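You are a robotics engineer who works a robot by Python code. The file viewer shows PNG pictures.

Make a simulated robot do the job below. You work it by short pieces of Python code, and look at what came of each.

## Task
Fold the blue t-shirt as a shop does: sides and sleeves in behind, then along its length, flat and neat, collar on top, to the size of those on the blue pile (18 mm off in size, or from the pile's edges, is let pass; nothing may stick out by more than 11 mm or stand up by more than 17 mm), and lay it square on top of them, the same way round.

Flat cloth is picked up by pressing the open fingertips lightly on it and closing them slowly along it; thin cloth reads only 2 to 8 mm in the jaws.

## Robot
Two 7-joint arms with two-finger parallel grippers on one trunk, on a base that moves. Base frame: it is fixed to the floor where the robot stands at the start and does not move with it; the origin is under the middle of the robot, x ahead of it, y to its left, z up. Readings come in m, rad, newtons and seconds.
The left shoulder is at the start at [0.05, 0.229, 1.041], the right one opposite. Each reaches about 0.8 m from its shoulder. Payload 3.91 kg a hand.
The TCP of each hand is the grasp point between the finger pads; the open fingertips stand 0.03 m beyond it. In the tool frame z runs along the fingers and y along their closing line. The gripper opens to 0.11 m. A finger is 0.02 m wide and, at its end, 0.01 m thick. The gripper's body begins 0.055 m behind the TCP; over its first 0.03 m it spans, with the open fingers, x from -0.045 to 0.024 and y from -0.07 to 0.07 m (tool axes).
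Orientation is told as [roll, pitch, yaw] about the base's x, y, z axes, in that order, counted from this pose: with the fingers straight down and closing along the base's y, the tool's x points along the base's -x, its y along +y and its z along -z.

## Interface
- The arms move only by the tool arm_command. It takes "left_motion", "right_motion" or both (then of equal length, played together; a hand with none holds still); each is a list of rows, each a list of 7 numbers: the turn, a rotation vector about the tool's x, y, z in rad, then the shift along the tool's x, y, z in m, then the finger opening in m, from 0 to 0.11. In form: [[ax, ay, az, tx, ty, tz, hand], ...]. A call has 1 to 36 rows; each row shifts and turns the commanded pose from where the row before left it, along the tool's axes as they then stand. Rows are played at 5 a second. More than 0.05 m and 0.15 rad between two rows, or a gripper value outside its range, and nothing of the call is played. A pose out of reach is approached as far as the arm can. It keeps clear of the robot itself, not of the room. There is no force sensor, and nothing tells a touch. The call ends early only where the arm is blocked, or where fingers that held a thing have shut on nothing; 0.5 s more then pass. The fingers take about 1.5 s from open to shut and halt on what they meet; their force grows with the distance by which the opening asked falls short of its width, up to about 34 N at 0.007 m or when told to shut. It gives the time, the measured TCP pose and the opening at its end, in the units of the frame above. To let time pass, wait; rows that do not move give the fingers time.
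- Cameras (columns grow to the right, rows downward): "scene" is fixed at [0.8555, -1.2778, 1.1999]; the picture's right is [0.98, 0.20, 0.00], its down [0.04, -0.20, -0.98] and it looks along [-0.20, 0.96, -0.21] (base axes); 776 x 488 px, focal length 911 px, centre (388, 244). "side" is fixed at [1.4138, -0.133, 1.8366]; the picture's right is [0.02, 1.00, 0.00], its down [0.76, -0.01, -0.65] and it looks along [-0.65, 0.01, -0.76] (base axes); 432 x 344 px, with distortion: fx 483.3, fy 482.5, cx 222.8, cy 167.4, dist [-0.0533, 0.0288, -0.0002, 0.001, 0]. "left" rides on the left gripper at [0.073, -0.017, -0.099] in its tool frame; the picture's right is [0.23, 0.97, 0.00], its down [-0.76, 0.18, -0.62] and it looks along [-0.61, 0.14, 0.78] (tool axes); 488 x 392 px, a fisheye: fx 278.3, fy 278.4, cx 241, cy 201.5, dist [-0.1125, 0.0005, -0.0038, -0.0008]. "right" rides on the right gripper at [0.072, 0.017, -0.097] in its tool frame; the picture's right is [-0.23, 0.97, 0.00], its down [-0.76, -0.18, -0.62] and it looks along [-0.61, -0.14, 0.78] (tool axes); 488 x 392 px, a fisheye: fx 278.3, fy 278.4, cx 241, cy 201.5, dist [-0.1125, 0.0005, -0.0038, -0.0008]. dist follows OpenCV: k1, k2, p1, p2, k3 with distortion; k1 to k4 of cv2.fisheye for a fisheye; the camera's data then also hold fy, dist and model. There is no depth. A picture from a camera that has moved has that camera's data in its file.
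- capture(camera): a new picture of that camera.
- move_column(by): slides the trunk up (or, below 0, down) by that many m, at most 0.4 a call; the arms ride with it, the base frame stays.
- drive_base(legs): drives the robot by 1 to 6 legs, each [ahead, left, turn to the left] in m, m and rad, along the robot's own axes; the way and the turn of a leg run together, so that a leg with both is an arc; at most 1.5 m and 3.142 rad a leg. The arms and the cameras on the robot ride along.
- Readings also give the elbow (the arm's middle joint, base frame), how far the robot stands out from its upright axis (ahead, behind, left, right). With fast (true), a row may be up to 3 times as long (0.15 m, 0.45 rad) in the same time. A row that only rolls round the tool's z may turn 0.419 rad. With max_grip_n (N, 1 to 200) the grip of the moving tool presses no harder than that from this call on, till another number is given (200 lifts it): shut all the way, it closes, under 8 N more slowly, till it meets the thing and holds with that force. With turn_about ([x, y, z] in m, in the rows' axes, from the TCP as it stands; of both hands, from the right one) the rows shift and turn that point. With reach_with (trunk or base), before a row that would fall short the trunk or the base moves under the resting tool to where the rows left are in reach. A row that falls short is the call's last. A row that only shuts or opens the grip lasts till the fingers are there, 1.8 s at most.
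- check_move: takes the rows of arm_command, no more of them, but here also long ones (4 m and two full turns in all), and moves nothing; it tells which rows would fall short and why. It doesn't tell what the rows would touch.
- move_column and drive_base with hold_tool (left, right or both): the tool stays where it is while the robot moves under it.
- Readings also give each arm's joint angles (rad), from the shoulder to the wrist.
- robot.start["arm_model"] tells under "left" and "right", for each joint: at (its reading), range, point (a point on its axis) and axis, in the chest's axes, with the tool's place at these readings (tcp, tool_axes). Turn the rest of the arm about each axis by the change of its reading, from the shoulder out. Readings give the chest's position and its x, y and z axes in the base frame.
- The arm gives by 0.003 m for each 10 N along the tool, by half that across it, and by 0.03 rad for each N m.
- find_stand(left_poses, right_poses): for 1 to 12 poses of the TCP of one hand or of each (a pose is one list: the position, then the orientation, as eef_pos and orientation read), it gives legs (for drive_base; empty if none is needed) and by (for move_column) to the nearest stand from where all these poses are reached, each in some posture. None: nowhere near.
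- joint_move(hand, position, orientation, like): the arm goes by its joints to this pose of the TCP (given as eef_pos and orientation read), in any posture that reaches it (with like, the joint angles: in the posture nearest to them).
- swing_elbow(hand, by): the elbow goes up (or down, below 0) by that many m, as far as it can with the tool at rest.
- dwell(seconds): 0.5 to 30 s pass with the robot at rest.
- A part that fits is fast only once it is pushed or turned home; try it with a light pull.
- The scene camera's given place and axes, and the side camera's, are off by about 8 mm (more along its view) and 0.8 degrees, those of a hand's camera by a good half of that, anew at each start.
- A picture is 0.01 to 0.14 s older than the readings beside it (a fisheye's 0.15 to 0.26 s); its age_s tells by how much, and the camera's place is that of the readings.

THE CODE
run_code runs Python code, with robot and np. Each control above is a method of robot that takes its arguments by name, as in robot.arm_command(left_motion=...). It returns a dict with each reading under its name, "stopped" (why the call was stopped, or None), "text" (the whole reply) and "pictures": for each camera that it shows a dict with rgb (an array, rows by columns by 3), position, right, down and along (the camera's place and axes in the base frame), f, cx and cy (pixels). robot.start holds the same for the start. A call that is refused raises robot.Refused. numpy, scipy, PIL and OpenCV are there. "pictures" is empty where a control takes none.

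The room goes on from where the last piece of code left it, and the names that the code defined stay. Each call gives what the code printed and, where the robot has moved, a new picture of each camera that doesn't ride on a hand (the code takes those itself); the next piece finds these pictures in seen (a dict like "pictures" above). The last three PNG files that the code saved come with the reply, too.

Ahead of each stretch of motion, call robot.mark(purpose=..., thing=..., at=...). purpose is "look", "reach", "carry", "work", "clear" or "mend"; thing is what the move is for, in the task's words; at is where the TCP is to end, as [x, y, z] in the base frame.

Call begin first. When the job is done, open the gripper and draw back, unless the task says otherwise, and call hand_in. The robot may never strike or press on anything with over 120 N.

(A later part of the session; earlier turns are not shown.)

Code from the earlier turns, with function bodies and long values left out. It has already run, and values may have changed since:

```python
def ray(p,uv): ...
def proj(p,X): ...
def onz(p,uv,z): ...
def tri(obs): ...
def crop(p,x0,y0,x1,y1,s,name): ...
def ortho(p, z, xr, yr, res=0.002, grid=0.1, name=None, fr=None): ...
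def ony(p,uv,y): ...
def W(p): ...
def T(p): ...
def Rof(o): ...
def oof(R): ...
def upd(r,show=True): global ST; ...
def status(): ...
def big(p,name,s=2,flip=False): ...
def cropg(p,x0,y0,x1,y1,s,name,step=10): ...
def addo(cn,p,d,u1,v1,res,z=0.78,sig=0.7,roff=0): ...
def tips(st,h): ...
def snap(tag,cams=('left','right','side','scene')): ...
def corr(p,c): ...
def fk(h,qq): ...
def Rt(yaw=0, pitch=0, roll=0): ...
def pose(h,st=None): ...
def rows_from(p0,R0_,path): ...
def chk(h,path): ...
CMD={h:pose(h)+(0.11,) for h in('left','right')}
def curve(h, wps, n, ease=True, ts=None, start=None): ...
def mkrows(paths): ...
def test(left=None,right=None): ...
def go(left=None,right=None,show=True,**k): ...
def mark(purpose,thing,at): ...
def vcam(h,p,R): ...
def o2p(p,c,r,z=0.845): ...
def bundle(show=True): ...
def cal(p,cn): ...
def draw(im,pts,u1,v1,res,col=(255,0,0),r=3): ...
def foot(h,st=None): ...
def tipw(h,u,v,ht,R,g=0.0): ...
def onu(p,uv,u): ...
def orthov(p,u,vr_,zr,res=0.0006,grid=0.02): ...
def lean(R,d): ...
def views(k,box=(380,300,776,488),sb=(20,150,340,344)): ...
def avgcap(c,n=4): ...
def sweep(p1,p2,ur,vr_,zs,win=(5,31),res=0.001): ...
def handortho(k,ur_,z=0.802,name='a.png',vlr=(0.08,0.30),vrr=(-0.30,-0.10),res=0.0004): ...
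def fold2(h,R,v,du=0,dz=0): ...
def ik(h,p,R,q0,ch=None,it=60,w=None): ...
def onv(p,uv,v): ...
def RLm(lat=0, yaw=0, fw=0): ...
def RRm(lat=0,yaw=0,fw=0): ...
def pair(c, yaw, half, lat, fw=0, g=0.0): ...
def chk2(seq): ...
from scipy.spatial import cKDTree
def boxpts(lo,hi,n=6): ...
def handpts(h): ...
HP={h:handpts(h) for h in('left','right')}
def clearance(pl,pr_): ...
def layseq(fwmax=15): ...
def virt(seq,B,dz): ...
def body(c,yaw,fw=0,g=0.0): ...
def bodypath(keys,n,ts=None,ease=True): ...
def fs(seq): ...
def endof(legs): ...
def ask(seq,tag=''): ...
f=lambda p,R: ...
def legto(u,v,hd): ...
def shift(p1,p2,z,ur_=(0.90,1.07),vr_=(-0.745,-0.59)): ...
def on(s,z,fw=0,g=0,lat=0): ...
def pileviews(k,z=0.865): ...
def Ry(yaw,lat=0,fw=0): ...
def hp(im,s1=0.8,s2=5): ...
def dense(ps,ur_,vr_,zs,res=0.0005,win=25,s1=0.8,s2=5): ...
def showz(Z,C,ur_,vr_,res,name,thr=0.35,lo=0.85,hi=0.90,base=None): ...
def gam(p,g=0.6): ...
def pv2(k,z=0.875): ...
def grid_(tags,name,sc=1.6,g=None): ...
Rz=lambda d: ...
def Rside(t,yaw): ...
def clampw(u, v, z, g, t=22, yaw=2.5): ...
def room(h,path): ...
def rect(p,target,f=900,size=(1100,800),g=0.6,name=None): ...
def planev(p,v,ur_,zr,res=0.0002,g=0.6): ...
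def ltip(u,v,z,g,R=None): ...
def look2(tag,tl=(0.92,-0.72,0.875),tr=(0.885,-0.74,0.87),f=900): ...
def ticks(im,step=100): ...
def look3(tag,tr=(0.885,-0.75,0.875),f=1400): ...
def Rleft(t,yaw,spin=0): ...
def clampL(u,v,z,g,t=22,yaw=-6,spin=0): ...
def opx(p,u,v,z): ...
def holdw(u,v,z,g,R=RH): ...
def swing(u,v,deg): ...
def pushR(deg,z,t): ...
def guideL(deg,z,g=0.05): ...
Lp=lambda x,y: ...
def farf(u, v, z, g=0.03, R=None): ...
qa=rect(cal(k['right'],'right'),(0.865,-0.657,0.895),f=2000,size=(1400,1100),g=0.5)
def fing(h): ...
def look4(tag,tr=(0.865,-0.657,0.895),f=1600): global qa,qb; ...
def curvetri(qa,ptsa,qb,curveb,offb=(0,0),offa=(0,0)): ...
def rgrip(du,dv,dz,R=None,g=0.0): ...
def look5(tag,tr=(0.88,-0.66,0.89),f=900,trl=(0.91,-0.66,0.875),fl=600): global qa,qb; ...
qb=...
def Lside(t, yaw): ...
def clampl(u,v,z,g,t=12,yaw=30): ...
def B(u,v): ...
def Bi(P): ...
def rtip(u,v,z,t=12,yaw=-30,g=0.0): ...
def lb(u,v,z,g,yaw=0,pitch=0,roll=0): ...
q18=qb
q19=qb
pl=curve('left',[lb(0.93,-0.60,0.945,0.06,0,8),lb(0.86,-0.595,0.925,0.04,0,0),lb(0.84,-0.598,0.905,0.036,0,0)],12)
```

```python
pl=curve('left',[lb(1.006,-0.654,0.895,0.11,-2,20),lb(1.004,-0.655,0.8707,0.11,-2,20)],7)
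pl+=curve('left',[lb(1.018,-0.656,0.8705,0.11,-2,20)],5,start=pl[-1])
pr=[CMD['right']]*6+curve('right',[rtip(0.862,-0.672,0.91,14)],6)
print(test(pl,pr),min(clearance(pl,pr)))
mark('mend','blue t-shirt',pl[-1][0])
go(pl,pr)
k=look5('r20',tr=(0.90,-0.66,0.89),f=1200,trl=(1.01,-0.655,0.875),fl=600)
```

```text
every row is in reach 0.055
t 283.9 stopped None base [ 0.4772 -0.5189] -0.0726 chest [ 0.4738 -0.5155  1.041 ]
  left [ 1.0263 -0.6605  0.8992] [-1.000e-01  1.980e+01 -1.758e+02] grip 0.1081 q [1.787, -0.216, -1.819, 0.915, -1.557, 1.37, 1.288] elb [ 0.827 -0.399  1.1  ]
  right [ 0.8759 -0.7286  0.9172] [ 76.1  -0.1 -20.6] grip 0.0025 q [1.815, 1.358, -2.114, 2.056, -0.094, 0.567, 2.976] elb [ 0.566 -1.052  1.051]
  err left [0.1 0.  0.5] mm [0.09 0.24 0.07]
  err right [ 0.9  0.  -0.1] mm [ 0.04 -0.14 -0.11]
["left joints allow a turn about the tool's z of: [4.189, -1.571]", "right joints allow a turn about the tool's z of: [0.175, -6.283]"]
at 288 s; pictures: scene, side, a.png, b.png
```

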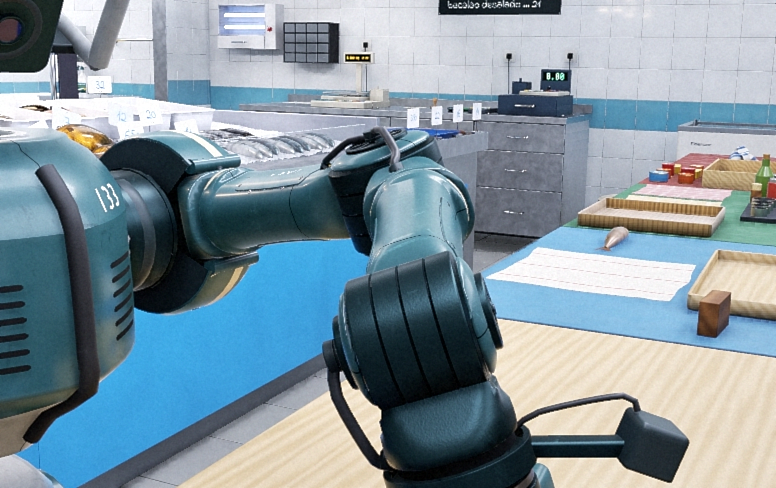

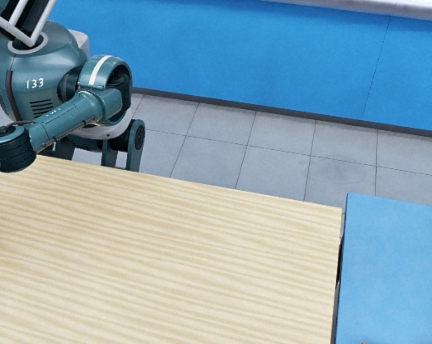

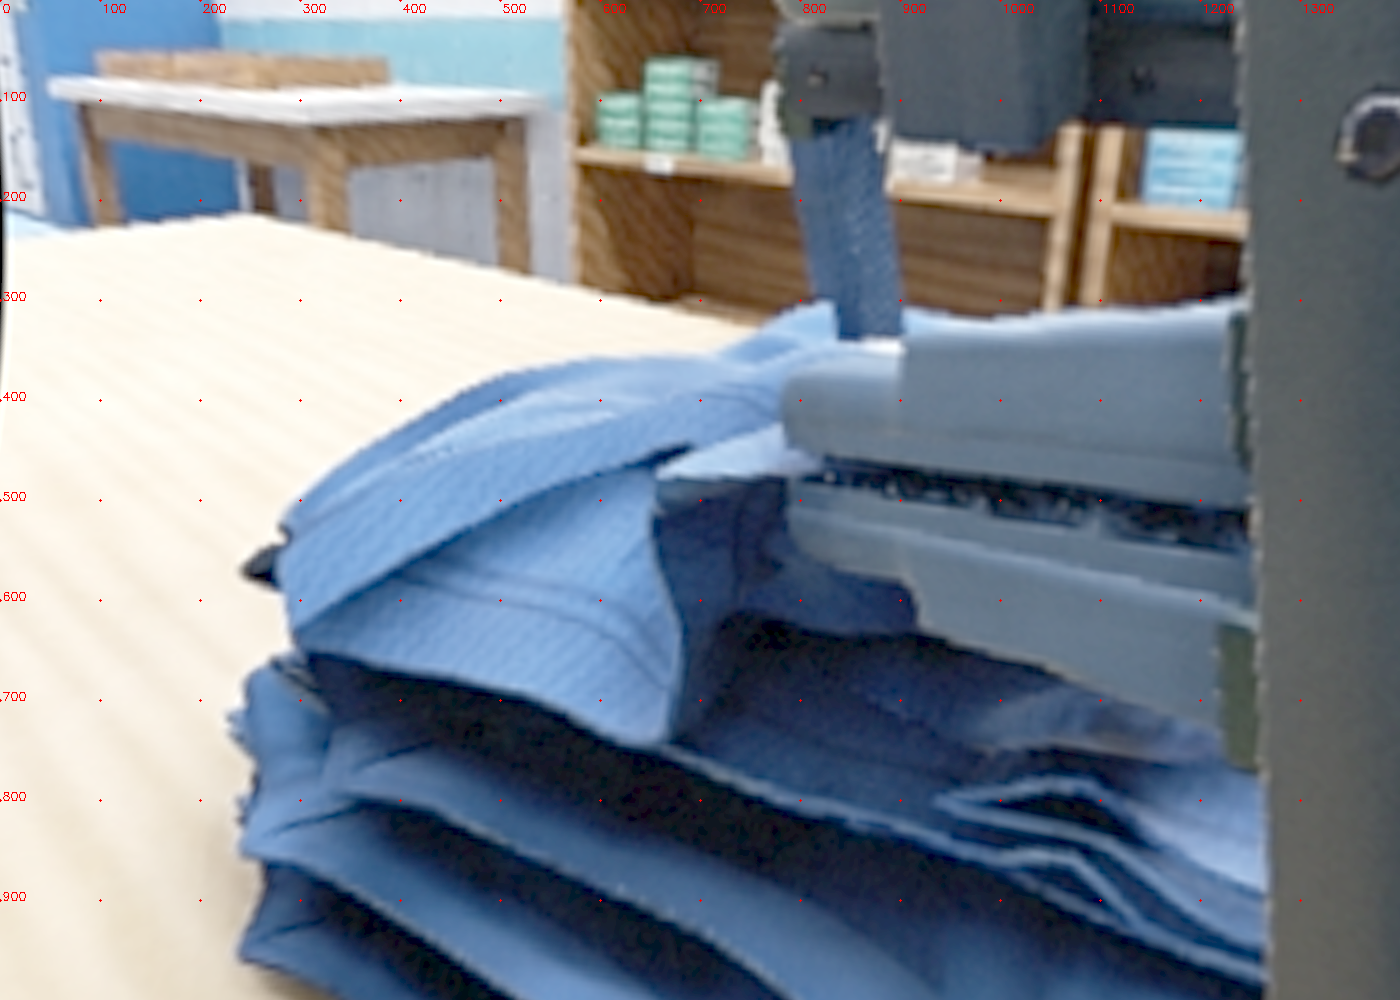

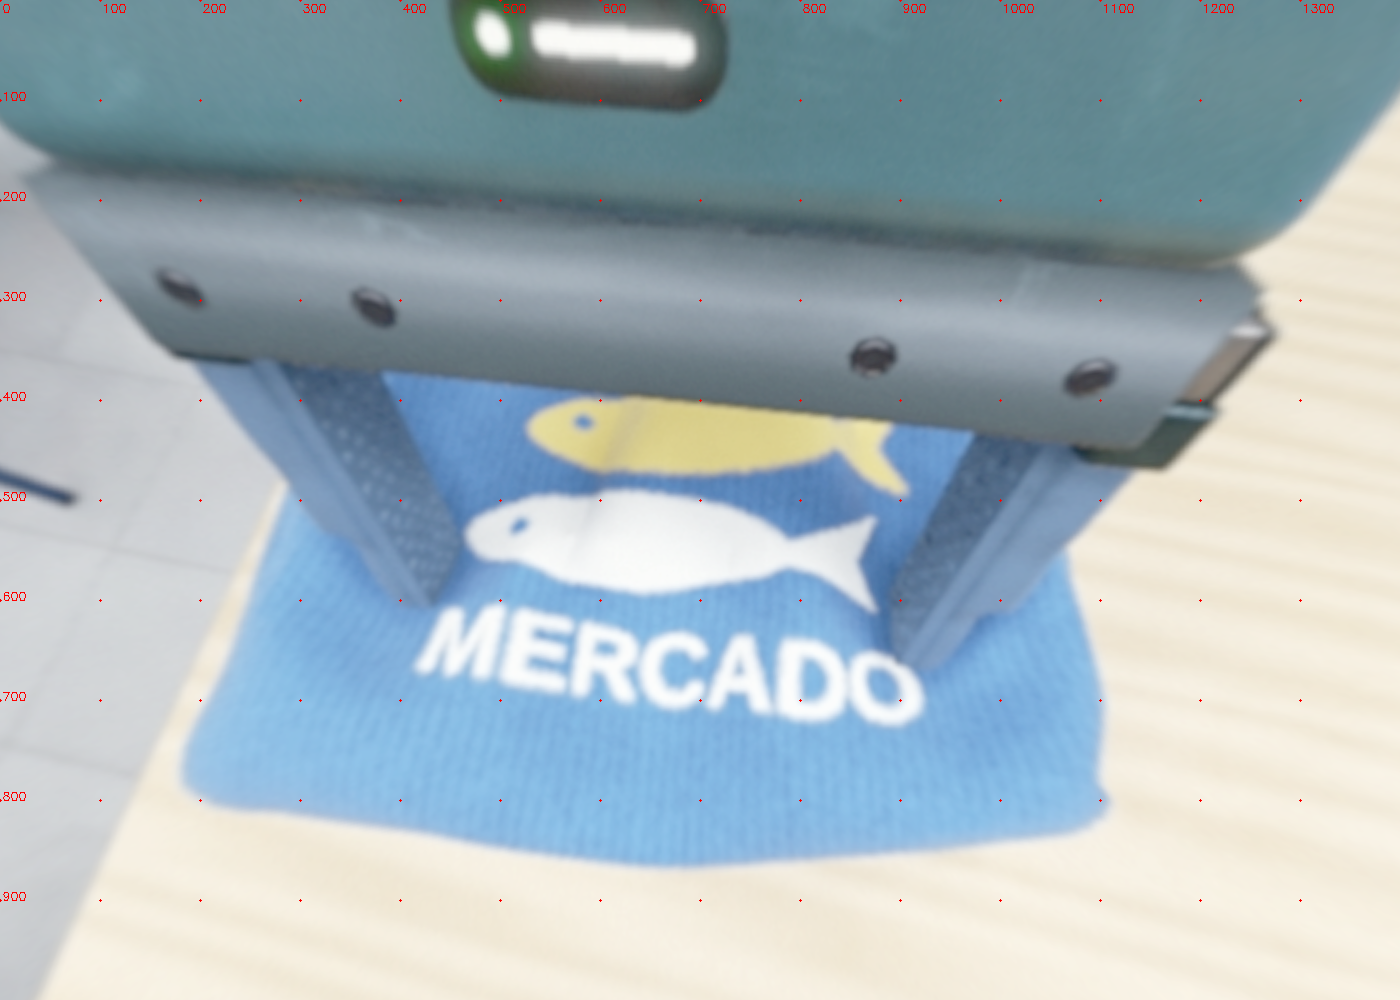

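```python
q20=qb
for nm,uv,z in[('eye2',(520,525),0.872),('w2t1',(877,516),0.876),('w2t2',(878,613),0.873),('M',(447,608),0.873),('M2',(416,667),0.876),('farR',(188,790),0.868),('f1',(280,812),0.868),('f2',(500,847),0.868),('f3',(680,867),0.868),('f4',(950,847),0.868),('farL',(1095,825),0.872),('L',(1105,710),0.872),('R',(235,650),0.868)]:
    print(nm,Bi(T(onz(q20,np.array(uv,float),z))))
print('Lneck',[Bi(T(onz(qa,np.array((294,637),float),z))) for z in(0.868,0.872,0.876)])
```

```text
eye2 [ 0.9997 -0.6917  0.872 ]
w2t1 [ 0.9959 -0.6036  0.876 ]
w2t2 [ 1.019  -0.6041  0.873 ]
M [ 1.021  -0.7059  0.873 ]
M2 [ 1.0348 -0.7094  0.876 ]
farR [ 1.0622 -0.7588  0.868 ]
f1 [ 1.0659 -0.7372  0.868 ]
f2 [ 1.0712 -0.6878  0.868 ]
f3 [ 1.0737 -0.6487  0.868 ]
f4 [ 1.0682 -0.5904  0.868 ]
farL [ 1.0624 -0.5606  0.872 ]
L [ 1.039  -0.5541  0.872 ]
R [ 1.0318 -0.7571  0.868 ]
Lneck [array([ 0.8388, -0.582 ,  0.868 ]), array([ 0.8342, -0.5887,  0.872 ]), array([ 0.8297, -0.5953,  0.876 ])]
at 288 s; pictures: none, as the robot has not moved
```

```python
def boxpts(x,y,z,st=0.005):
    g=np.meshgrid(*[np.linspace(a,b,max(2,int((b-a)/st)+1)) for a,b in(x,y,z)]);return np.stack([a.ravel() for a in g],1)
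def handpts(h,g):
    body=HP[h][HP[h][:,2]<-0.054]
    f=[boxpts((-0.01,0.01),(g/2,g/2+0.01),(0.008,0.03)),boxpts((-0.011,0.011),(g/2,g/2+0.02),(-0.055,0.008))]
    f=np.vstack(f);return np.vstack([body,f,f*[1,-1,1]])
def clr(pl,pr):
    out=[]
    for a,b in zip(pl,pr):
        A=a[0]+handpts('left',a[2])@a[1].T;Bq=b[0]+handpts('right',b[2])@b[1].T
        out.append(round(float(cKDTree(A).query(Bq)[0].min()),3))
    return out
print(HP['left'].min(0),HP['left'].max(0))
pl=curve('left',[lb(1.016,-0.655,0.90,0.11,-2,20),lb(0.95,-0.61,0.94,0.07,0,10),lb(0.87,-0.585,0.93,0.04,0,0),lb(0.846,-0.584,0.902,0.036,0,0)],14)
pr=curve('right',[rtip(0.855,-0.685,0.905,14)],14)
print(test(pl,pr),clr(pl,pr))
print(clr([lb(0.842,-0.584,0.868,0.036),lb(0.842,-0.584,0.868,0.0)],[pr[-1]]*2))
```

```text
[-0.045 -0.07  -0.23 ] [0.102 0.07  0.03 ]
every row is in reach [0.077, 0.082, 0.089, 0.095, 0.099, 0.089, 0.077, 0.067, 0.063, 0.062, 0.064, 0.061, 0.058, 0.056]
[0.045, 0.045]
at 288 s; pictures: scene, side
```

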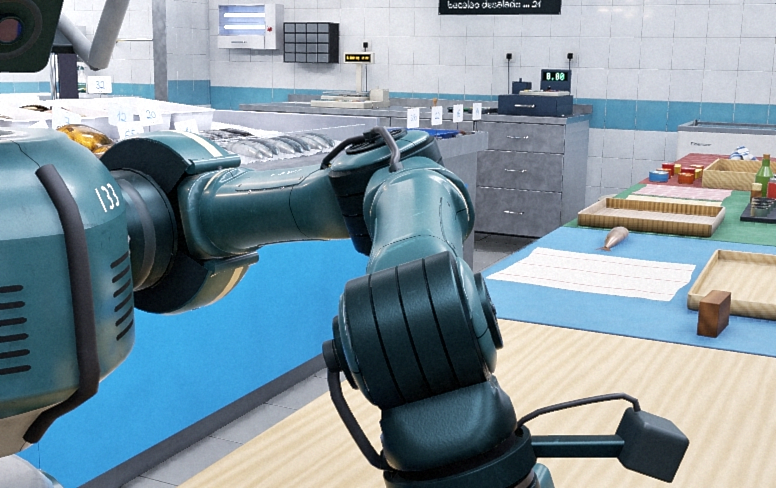

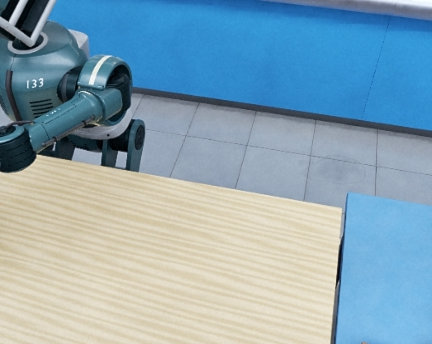

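```python
mark('mend','blue t-shirt',pl[-1][0])
go(pl,pr)
k=look5('r21',tr=(0.86,-0.63,0.885),f=1500,trl=(0.88,-0.63,0.875),fl=1000)
```

```text
t 290.7 stopped None base [ 0.4772 -0.5189] -0.0726 chest [ 0.474  -0.5156  1.0416]
  left [ 0.8552 -0.6174  0.9316] [  -0.3    0.2 -173.8] grip 0.0363 q [1.887, 0.045, -1.662, 1.567, -1.257, 1.506, 1.679] elb [ 0.835 -0.318  1.137]
  right [ 0.8702 -0.743   0.9125] [ 76.1  -0.1 -20.6] grip 0.0025 q [1.81, 1.398, -2.119, 2.044, -0.11, 0.613, 2.967] elb [ 0.554 -1.054  1.048]
  err left [ 0.3 -0.3 -0.4] mm [ 0.3  -0.14 -0.02]
  err right [-0.  -0.5  0.2] mm [ 0.04 -0.14 -0.11]
["left joints allow a turn about the tool's z of: [4.712, -1.396]", "right joints allow a turn about the tool's z of: [0.175, -6.283]"]
at 291 s; pictures: scene, side, a.png, b.png
```

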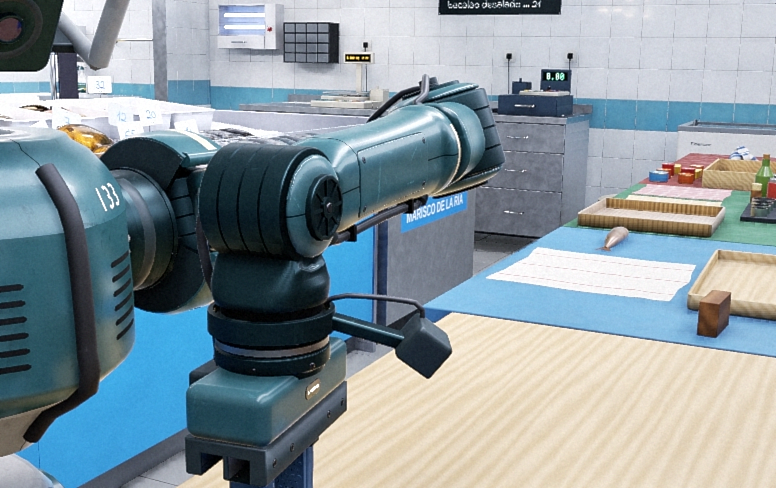

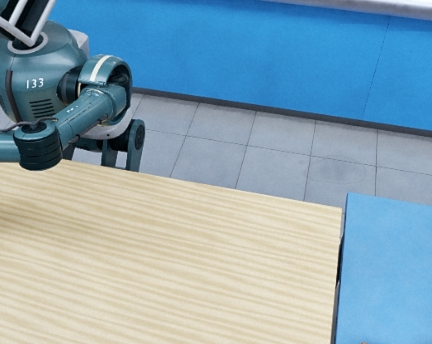

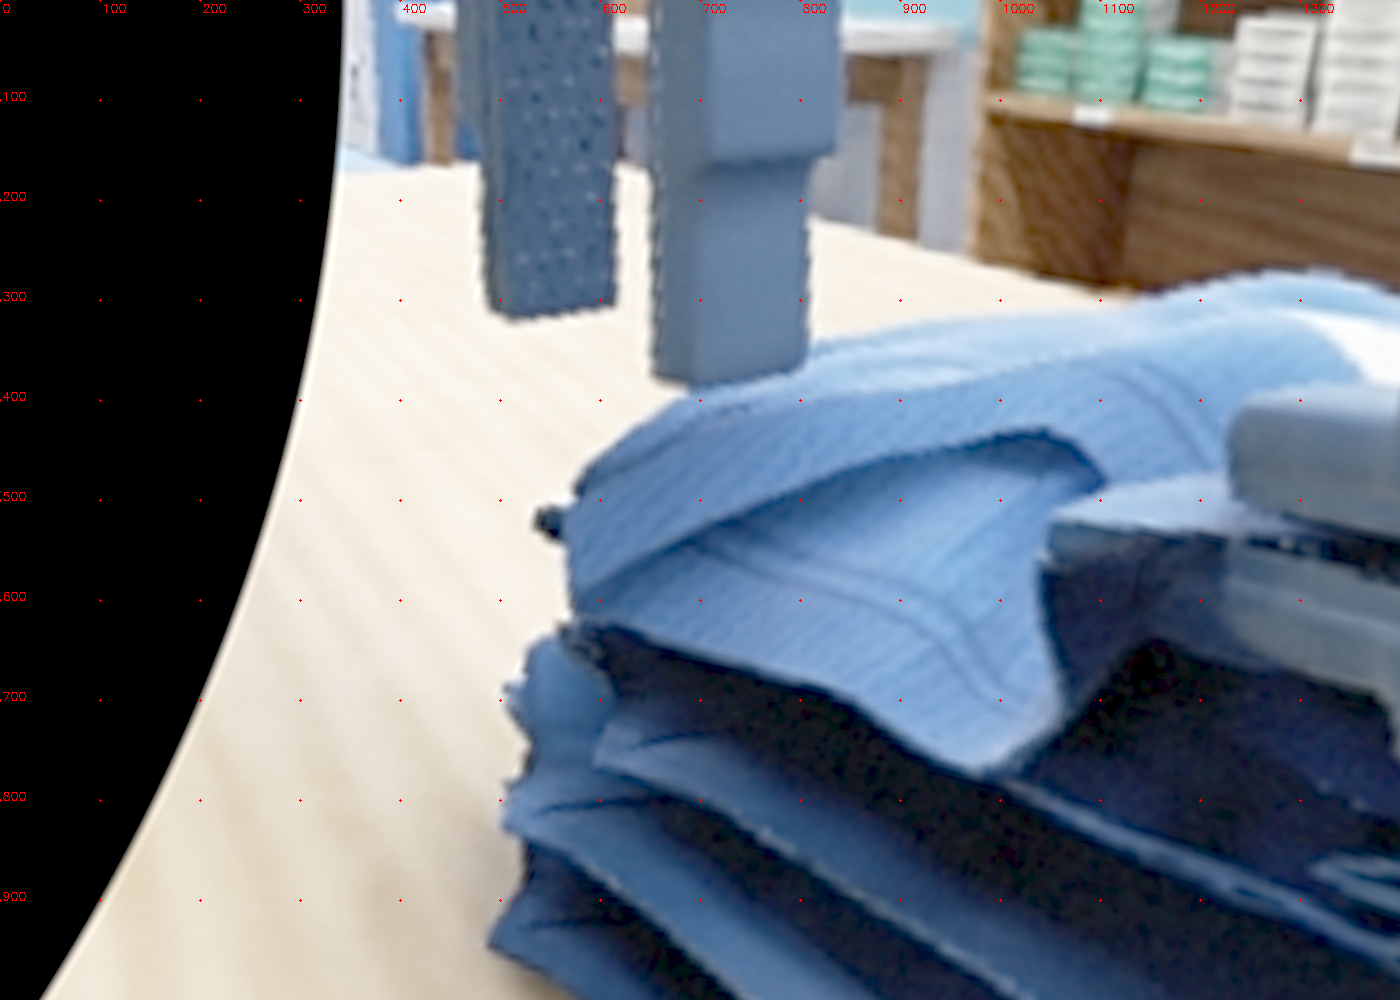

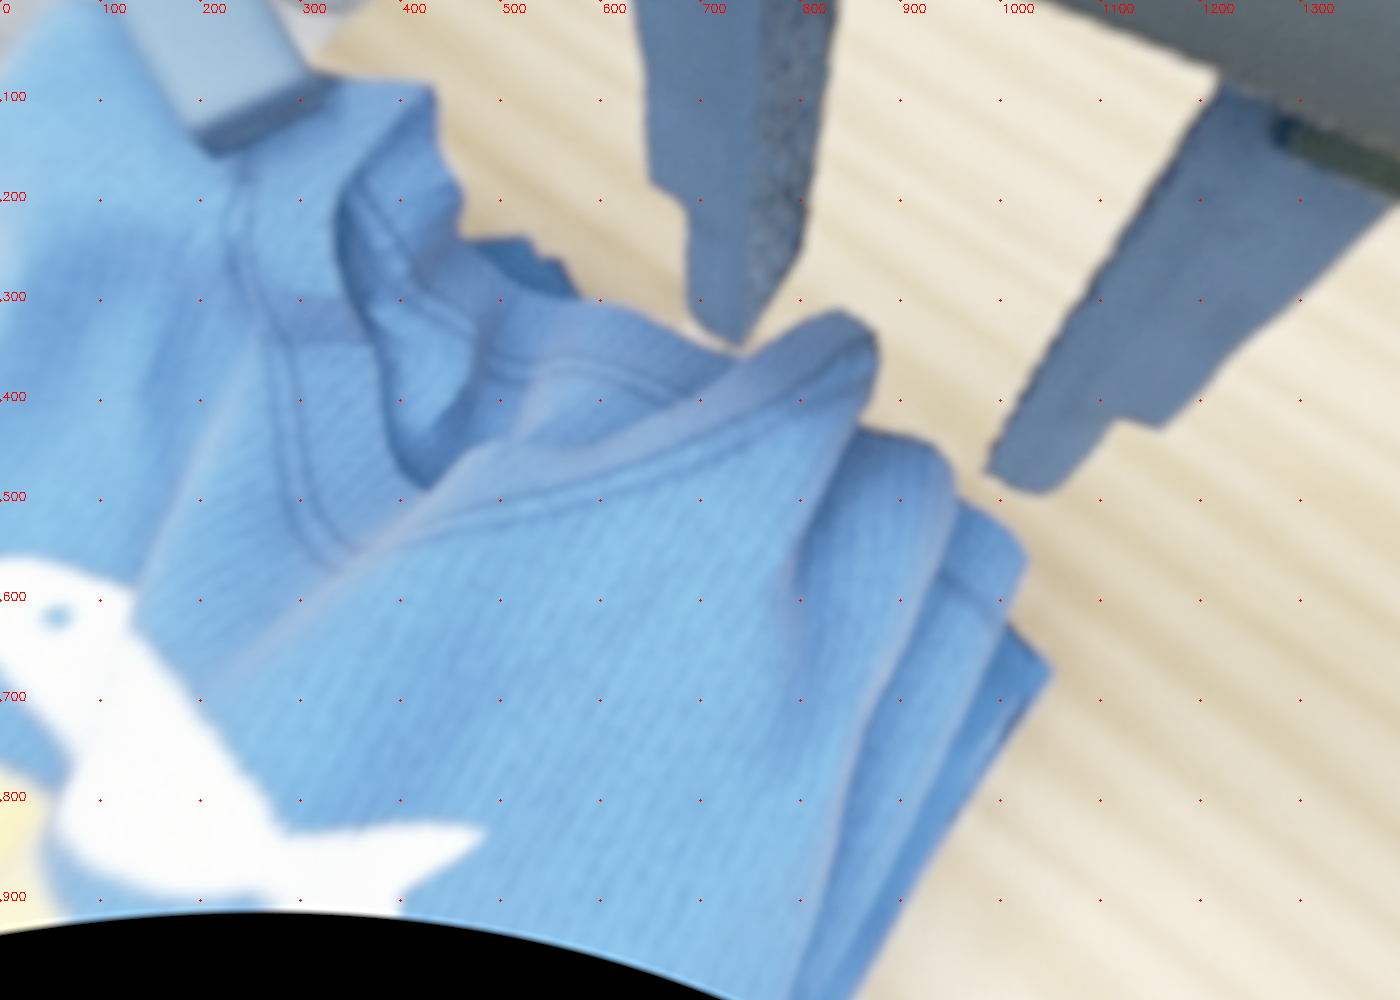

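```python
X,e=tri([(qa,(577,605)),(qb,(835,312))]);print('tip',Bi(T(X)),e)
X,e=tri([(qa,(578,490)),(qb,(875,345))]);print('notch',Bi(T(X)),e)
X,e=tri([(qa,(535,520)),(qb,(1026,555))]);print('hem corner',Bi(T(X)),e)
X,e=tri([(qa,(1045,428)),(qb,(430,487))]);print('front collar',Bi(T(X)),e)
X,e=tri([(qa,(1050,522)),(qb,(432,85))]);print('R neck',Bi(T(X)),e)
for nm,uv,zs in[('tip',(835,312),(0.872,0.878)),('notch',(877,345),(0.878,0.885)),('lip1',(855,425),(0.88,0.888)),('lip2',(800,550),(0.885,0.892)),('sh',(900,433),(0.875,)),('corner',(950,470),(0.877,)),('fold',(900,640),(0.878,)),('fold2',(820,900),(0.878,)),('hemc',(1027,560),(0.868,)),('hem2',(940,790),(0.868,)),('backedge',(690,338),(0.872,)),('band',(700,395),(0.885,))]:
    print(nm,[Bi(T(onz(qb,np.array(uv,float),z))) for z in zs])
F=fing('left')
for kk,v in F.items():
    if kk[2]>0: print(kk,Bi(v),proj(qa,W(v)).round(),proj(qb,W(v)).round())
```

```text
tip [ 0.8273 -0.5963  0.8747] [array([-6.7, -2.3]), array([-5. ,  2.5])]
notch [ 0.8358 -0.586   0.8862] [array([-0.5, -0.2]), array([-0.4,  0.2])]
hem corner [ 0.8506 -0.5491  0.8674] [array([-4.6, -1.9]), array([-4.7,  2.2])]
front collar [ 0.889  -0.6297  0.8962] [array([24.8, -3.1]), array([24.3, -3.8])]
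R neck [ 0.8371 -0.6656  0.9049] [array([-16.3,   0.7]), array([-10.3,   0.9])]
tip [array([ 0.8248, -0.5961,  0.872 ]), array([ 0.8283, -0.5953,  0.878 ])]
notch [array([ 0.8309, -0.5863,  0.878 ]), array([ 0.8349, -0.5858,  0.885 ])]
lip1 [array([ 0.8471, -0.5834,  0.88  ]), array([ 0.8508, -0.583 ,  0.888 ])]
lip2 [array([ 0.872 , -0.5821,  0.885 ]), array([ 0.8742, -0.5818,  0.892 ])]
sh [array([ 0.8426, -0.5763,  0.875 ])]
corner [array([ 0.8459, -0.5664,  0.877 ])]
fold [array([ 0.8758, -0.5626,  0.878 ])]
fold2 [array([ 0.9151, -0.5579,  0.878 ])]
hemc [array([ 0.8509, -0.5481,  0.868 ])]
hem2 [array([ 0.892 , -0.5468,  0.868 ])]
backedge [array([ 0.8413, -0.6168,  0.872 ])]
band [array([ 0.856 , -0.6073,  0.885 ])]
(-1, -1, 0.03) [ 0.8374 -0.5655  0.9017] [506. 354.] [1020.  361.]
(-1, 1, 0.03) [ 0.8573 -0.5666  0.9017] [619. 335.] [959. 473.]
(1, -1, 0.03) [ 0.8353 -0.6017  0.9015] [638. 413.] [797. 251.]
(1, 1, 0.03) [ 0.8552 -0.6029  0.9015] [760. 388.] [730. 354.]
at 291 s; pictures: none, as the robot has not moved
```

```python
pl=curve('left',[lb(0.833,-0.594,0.889,0.036),lb(0.8315,-0.595,0.8685,0.036)],6)
print(test(pl,None),clr(pl,[CMD['right']]*6))
mark('mend','blue t-shirt',pl[-1][0])
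go(pl,None)
k=look5('r22',tr=(0.85,-0.63,0.88),f=1800,trl=(0.86,-0.63,0.875),fl=1200)
```

```text
every row is in reach [0.053, 0.048, 0.046, 0.045, 0.041, 0.037]
t 293.0 stopped None base [ 0.4772 -0.5189] -0.0726 chest [ 0.474  -0.5155  1.0416]
  left [ 0.8429 -0.6305  0.8976] [-3.000e-01  1.000e-01 -1.738e+02] grip 0.0363 q [1.84, 0.002, -1.703, 1.583, -1.302, 1.445, 1.73] elb [ 0.839 -0.333  1.122]
  right [ 0.8703 -0.743   0.9126] [ 76.1  -0.1 -20.6] grip 0.0025 q [1.81, 1.398, -2.119, 2.044, -0.11, 0.613, 2.967] elb [ 0.554 -1.054  1.048]
  err left [ 0.5 -0.1 -0.9] mm [ 0.3  -0.08 -0.02]
["left joints allow a turn about the tool's z of: [4.712, -1.745]"]
at 293 s; pictures: scene, side, a.png, b.png
```

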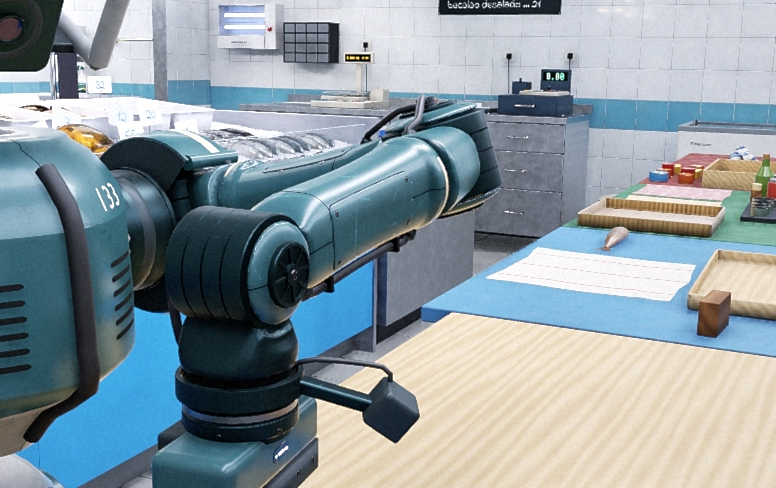

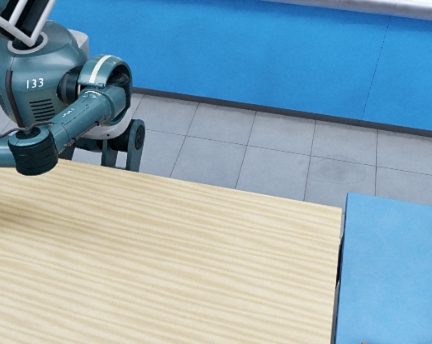

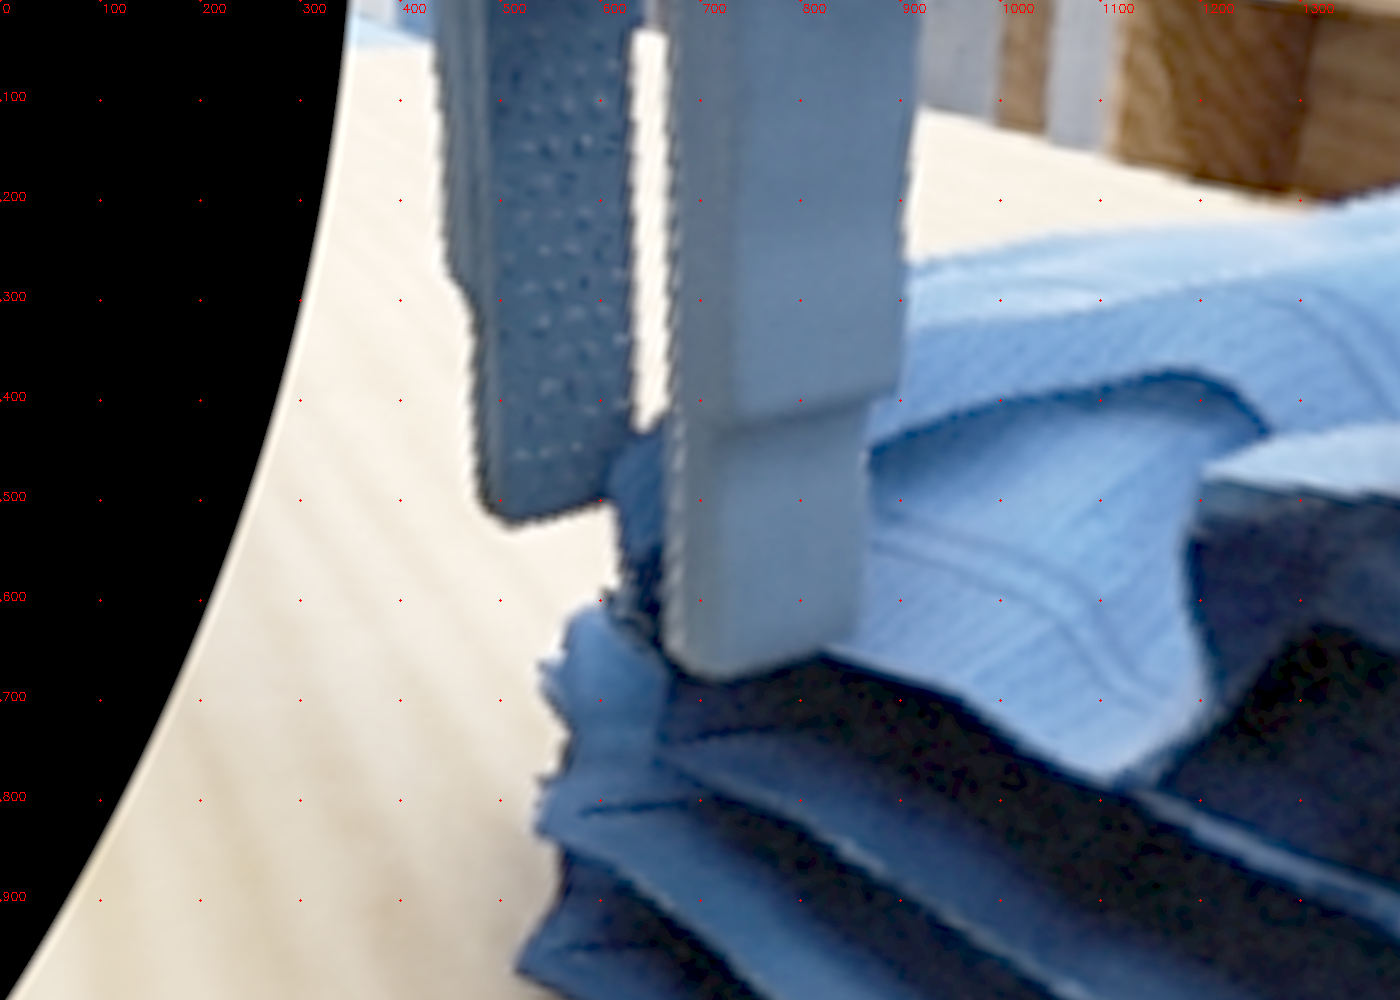

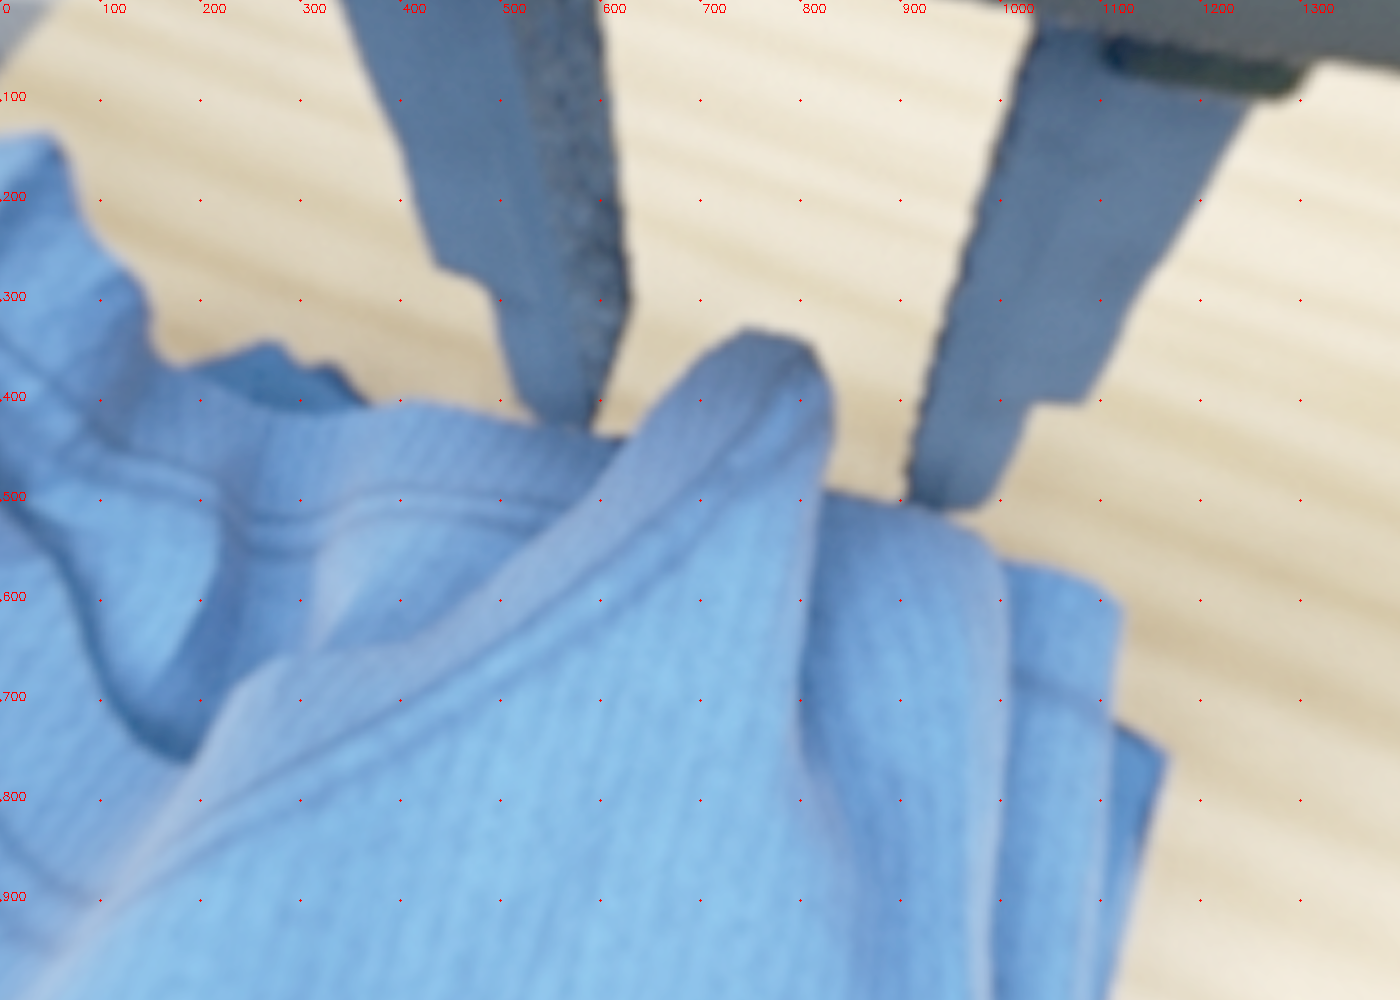

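```python
pl=[lb(0.8315+0.0015*s,-0.595+0.005*s,0.8685,g) for s,g in((0.2,0.029),(0.45,0.021),(0.7,0.013),(1,0.0),(1,0.0))]
mark('mend','blue t-shirt',pl[-1][0])
go(pl,None)
k=look5('r23',tr=(0.85,-0.63,0.88),f=1800,trl=(0.86,-0.63,0.875),fl=1200)
```

```text
t 294.2 stopped None base [ 0.4772 -0.5189] -0.0726 chest [ 0.474  -0.5155  1.0416]
  left [ 0.8437 -0.6248  0.8982] [-3.000e-01  1.000e-01 -1.738e+02] grip 0.0032 q [1.841, 0.019, -1.703, 1.6, -1.302, 1.445, 1.73] elb [ 0.838 -0.327  1.122]
  right [ 0.8703 -0.743   0.9126] [ 76.1  -0.1 -20.6] grip 0.0025 q [1.81, 1.398, -2.119, 2.044, -0.11, 0.613, 2.967] elb [ 0.554 -1.054  1.048]
  err left [ 0.6  0.4 -0.3] mm [ 0.3  -0.08 -0.02]
["left joints allow a turn about the tool's z of: [4.712, -1.92]"]
at 294 s; pictures: scene, side, a.png, b.png
```

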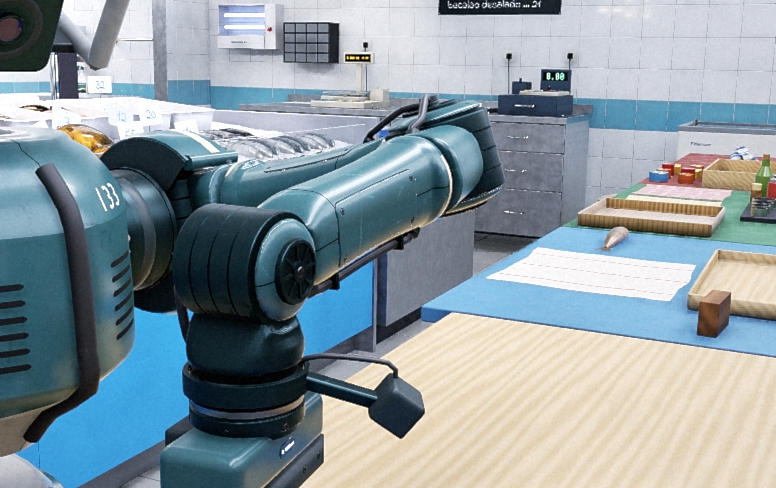

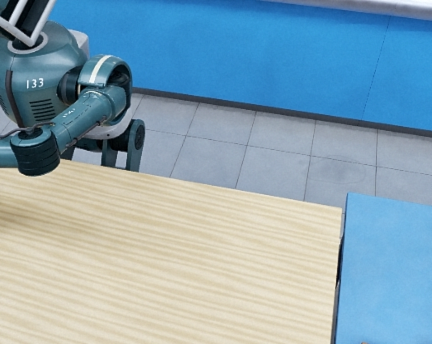

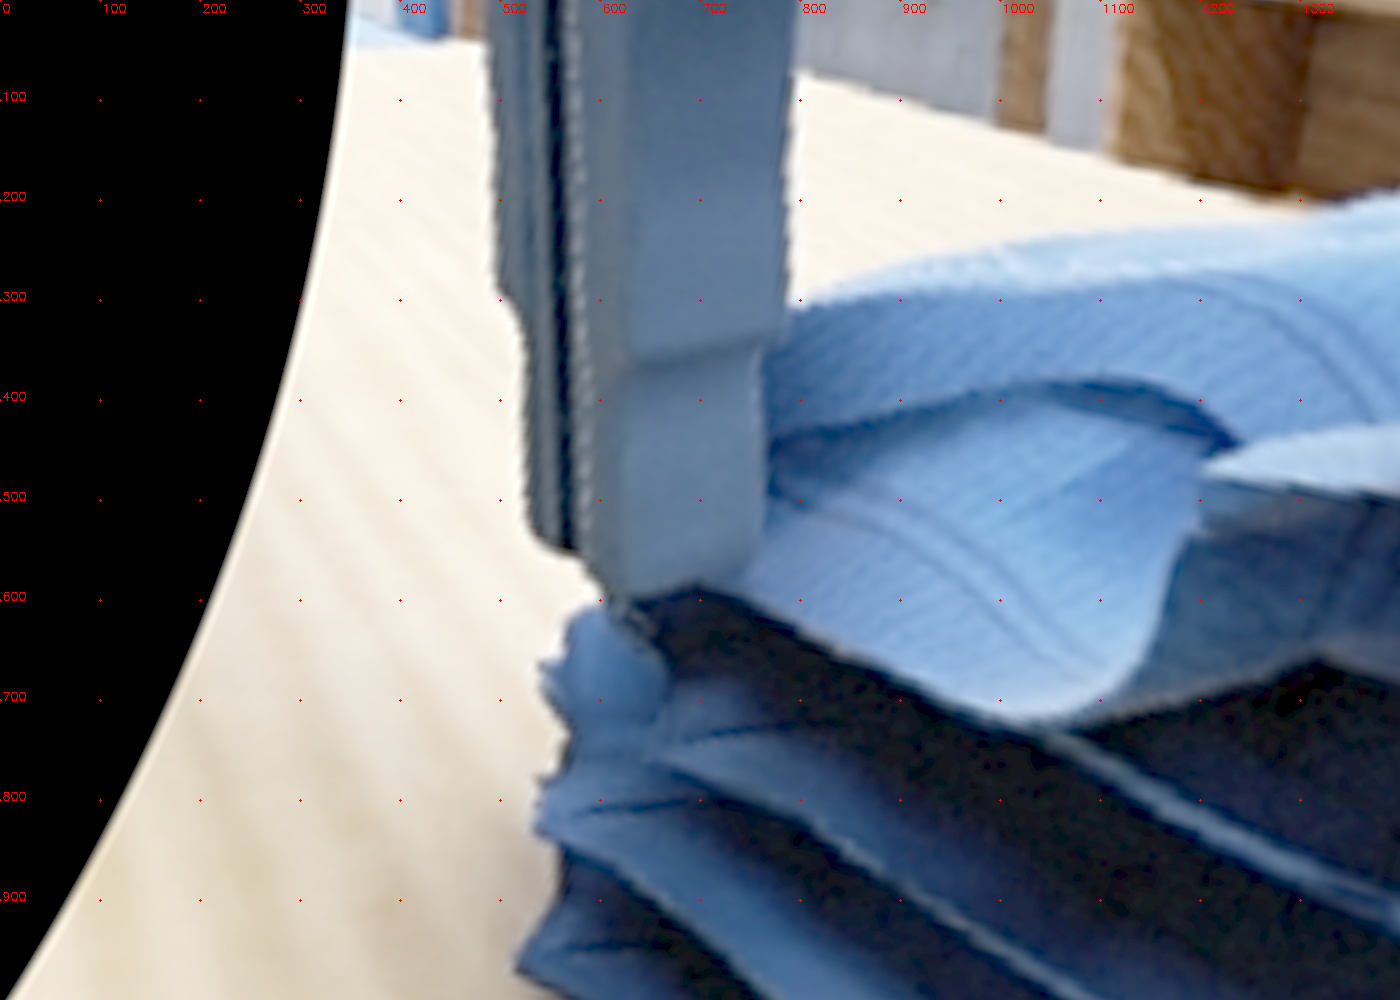

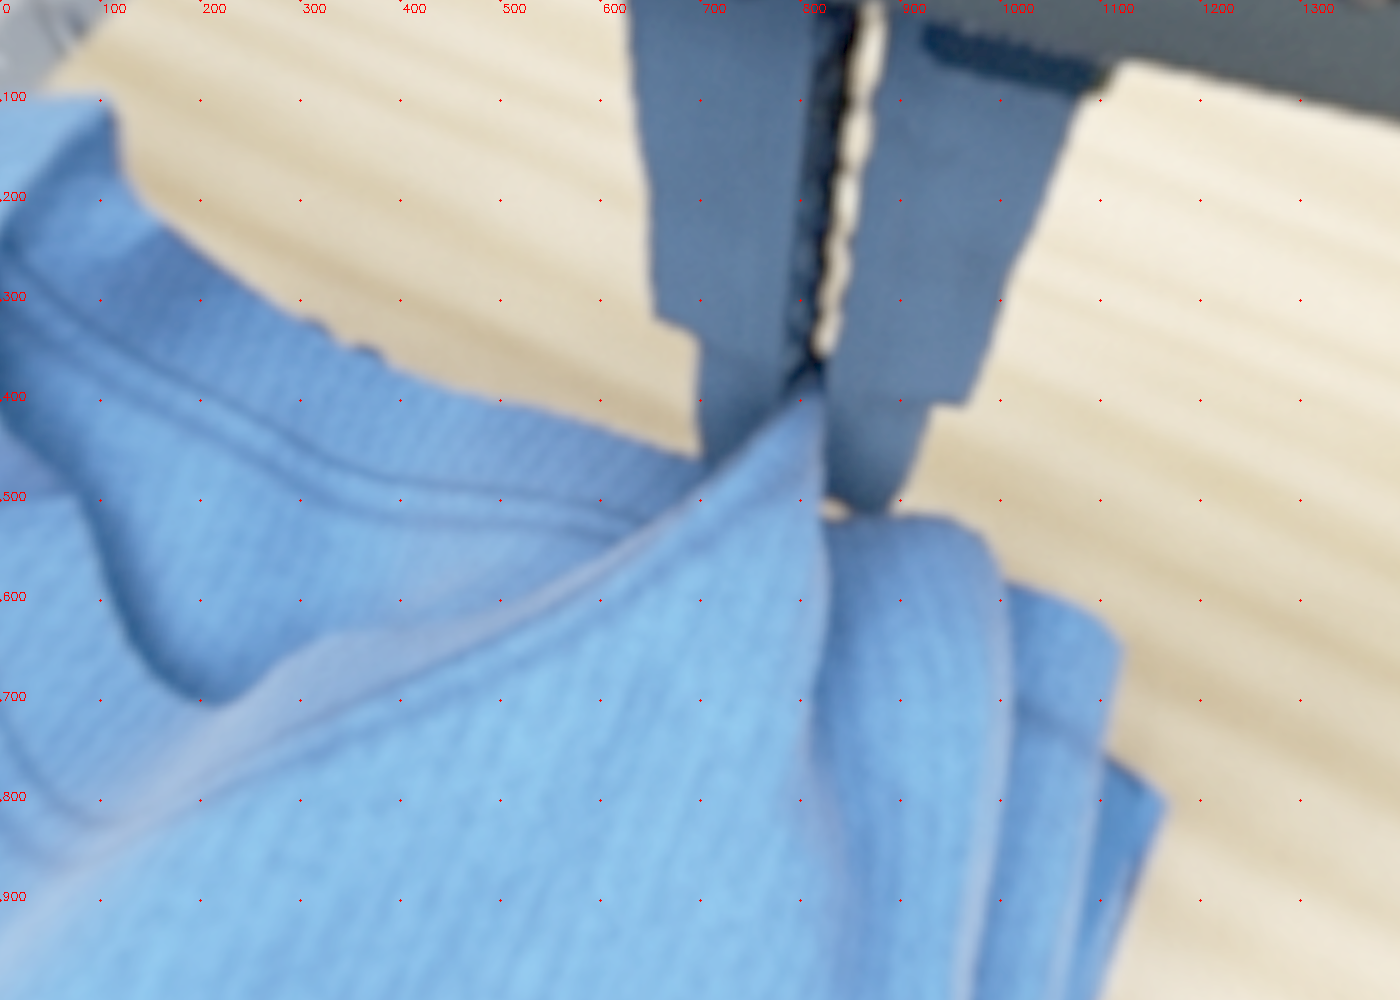

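```python
pl=curve('left',[lb(0.835,-0.589,0.895,0,0,-6),lb(0.839,-0.586,0.915,0,0,-12)],8)
pr=curve('right',[rtip(0.850,-0.700,0.910,14)],8)
print(test(pl,pr),clr(pl,pr))
mark('mend','blue t-shirt',pl[-1][0])
go(pl,pr)
k=look5('r24',tr=(0.87,-0.65,0.89),f=1100,trl=(0.90,-0.655,0.88),fl=650)
```

```text
every row is in reach [0.044, 0.05, 0.057, 0.063, 0.07, 0.076, 0.082, 0.084]
t 296.2 stopped None base [ 0.4772 -0.5189] -0.0726 chest [ 0.474  -0.5156  1.0416]
  left [ 0.8554 -0.62    0.9438] [   0.   -11.8 -173.6] grip 0.0032 q [1.826, 0.044, -1.602, 1.426, -1.108, 1.588, 1.571] elb [ 0.841 -0.32   1.12 ]
  right [ 0.8682 -0.7583  0.9177] [ 76.1  -0.1 -20.6] grip 0.0025 q [1.829, 1.438, -2.115, 2.026, -0.145, 0.67, 3.002] elb [ 0.543 -1.056  1.046]
  err left [ 0.9 -0.4 -0.5] mm [ 0.02 -0.2   0.2 ]
  err right [ 0.4 -0.1  0.4] mm [ 0.04 -0.14 -0.11]
["left joints allow a turn about the tool's z of: [4.538, -2.094]", "right joints allow a turn about the tool's z of: [0.0, -6.109]"]
at 296 s; pictures: scene, side, a.png, b.png
```

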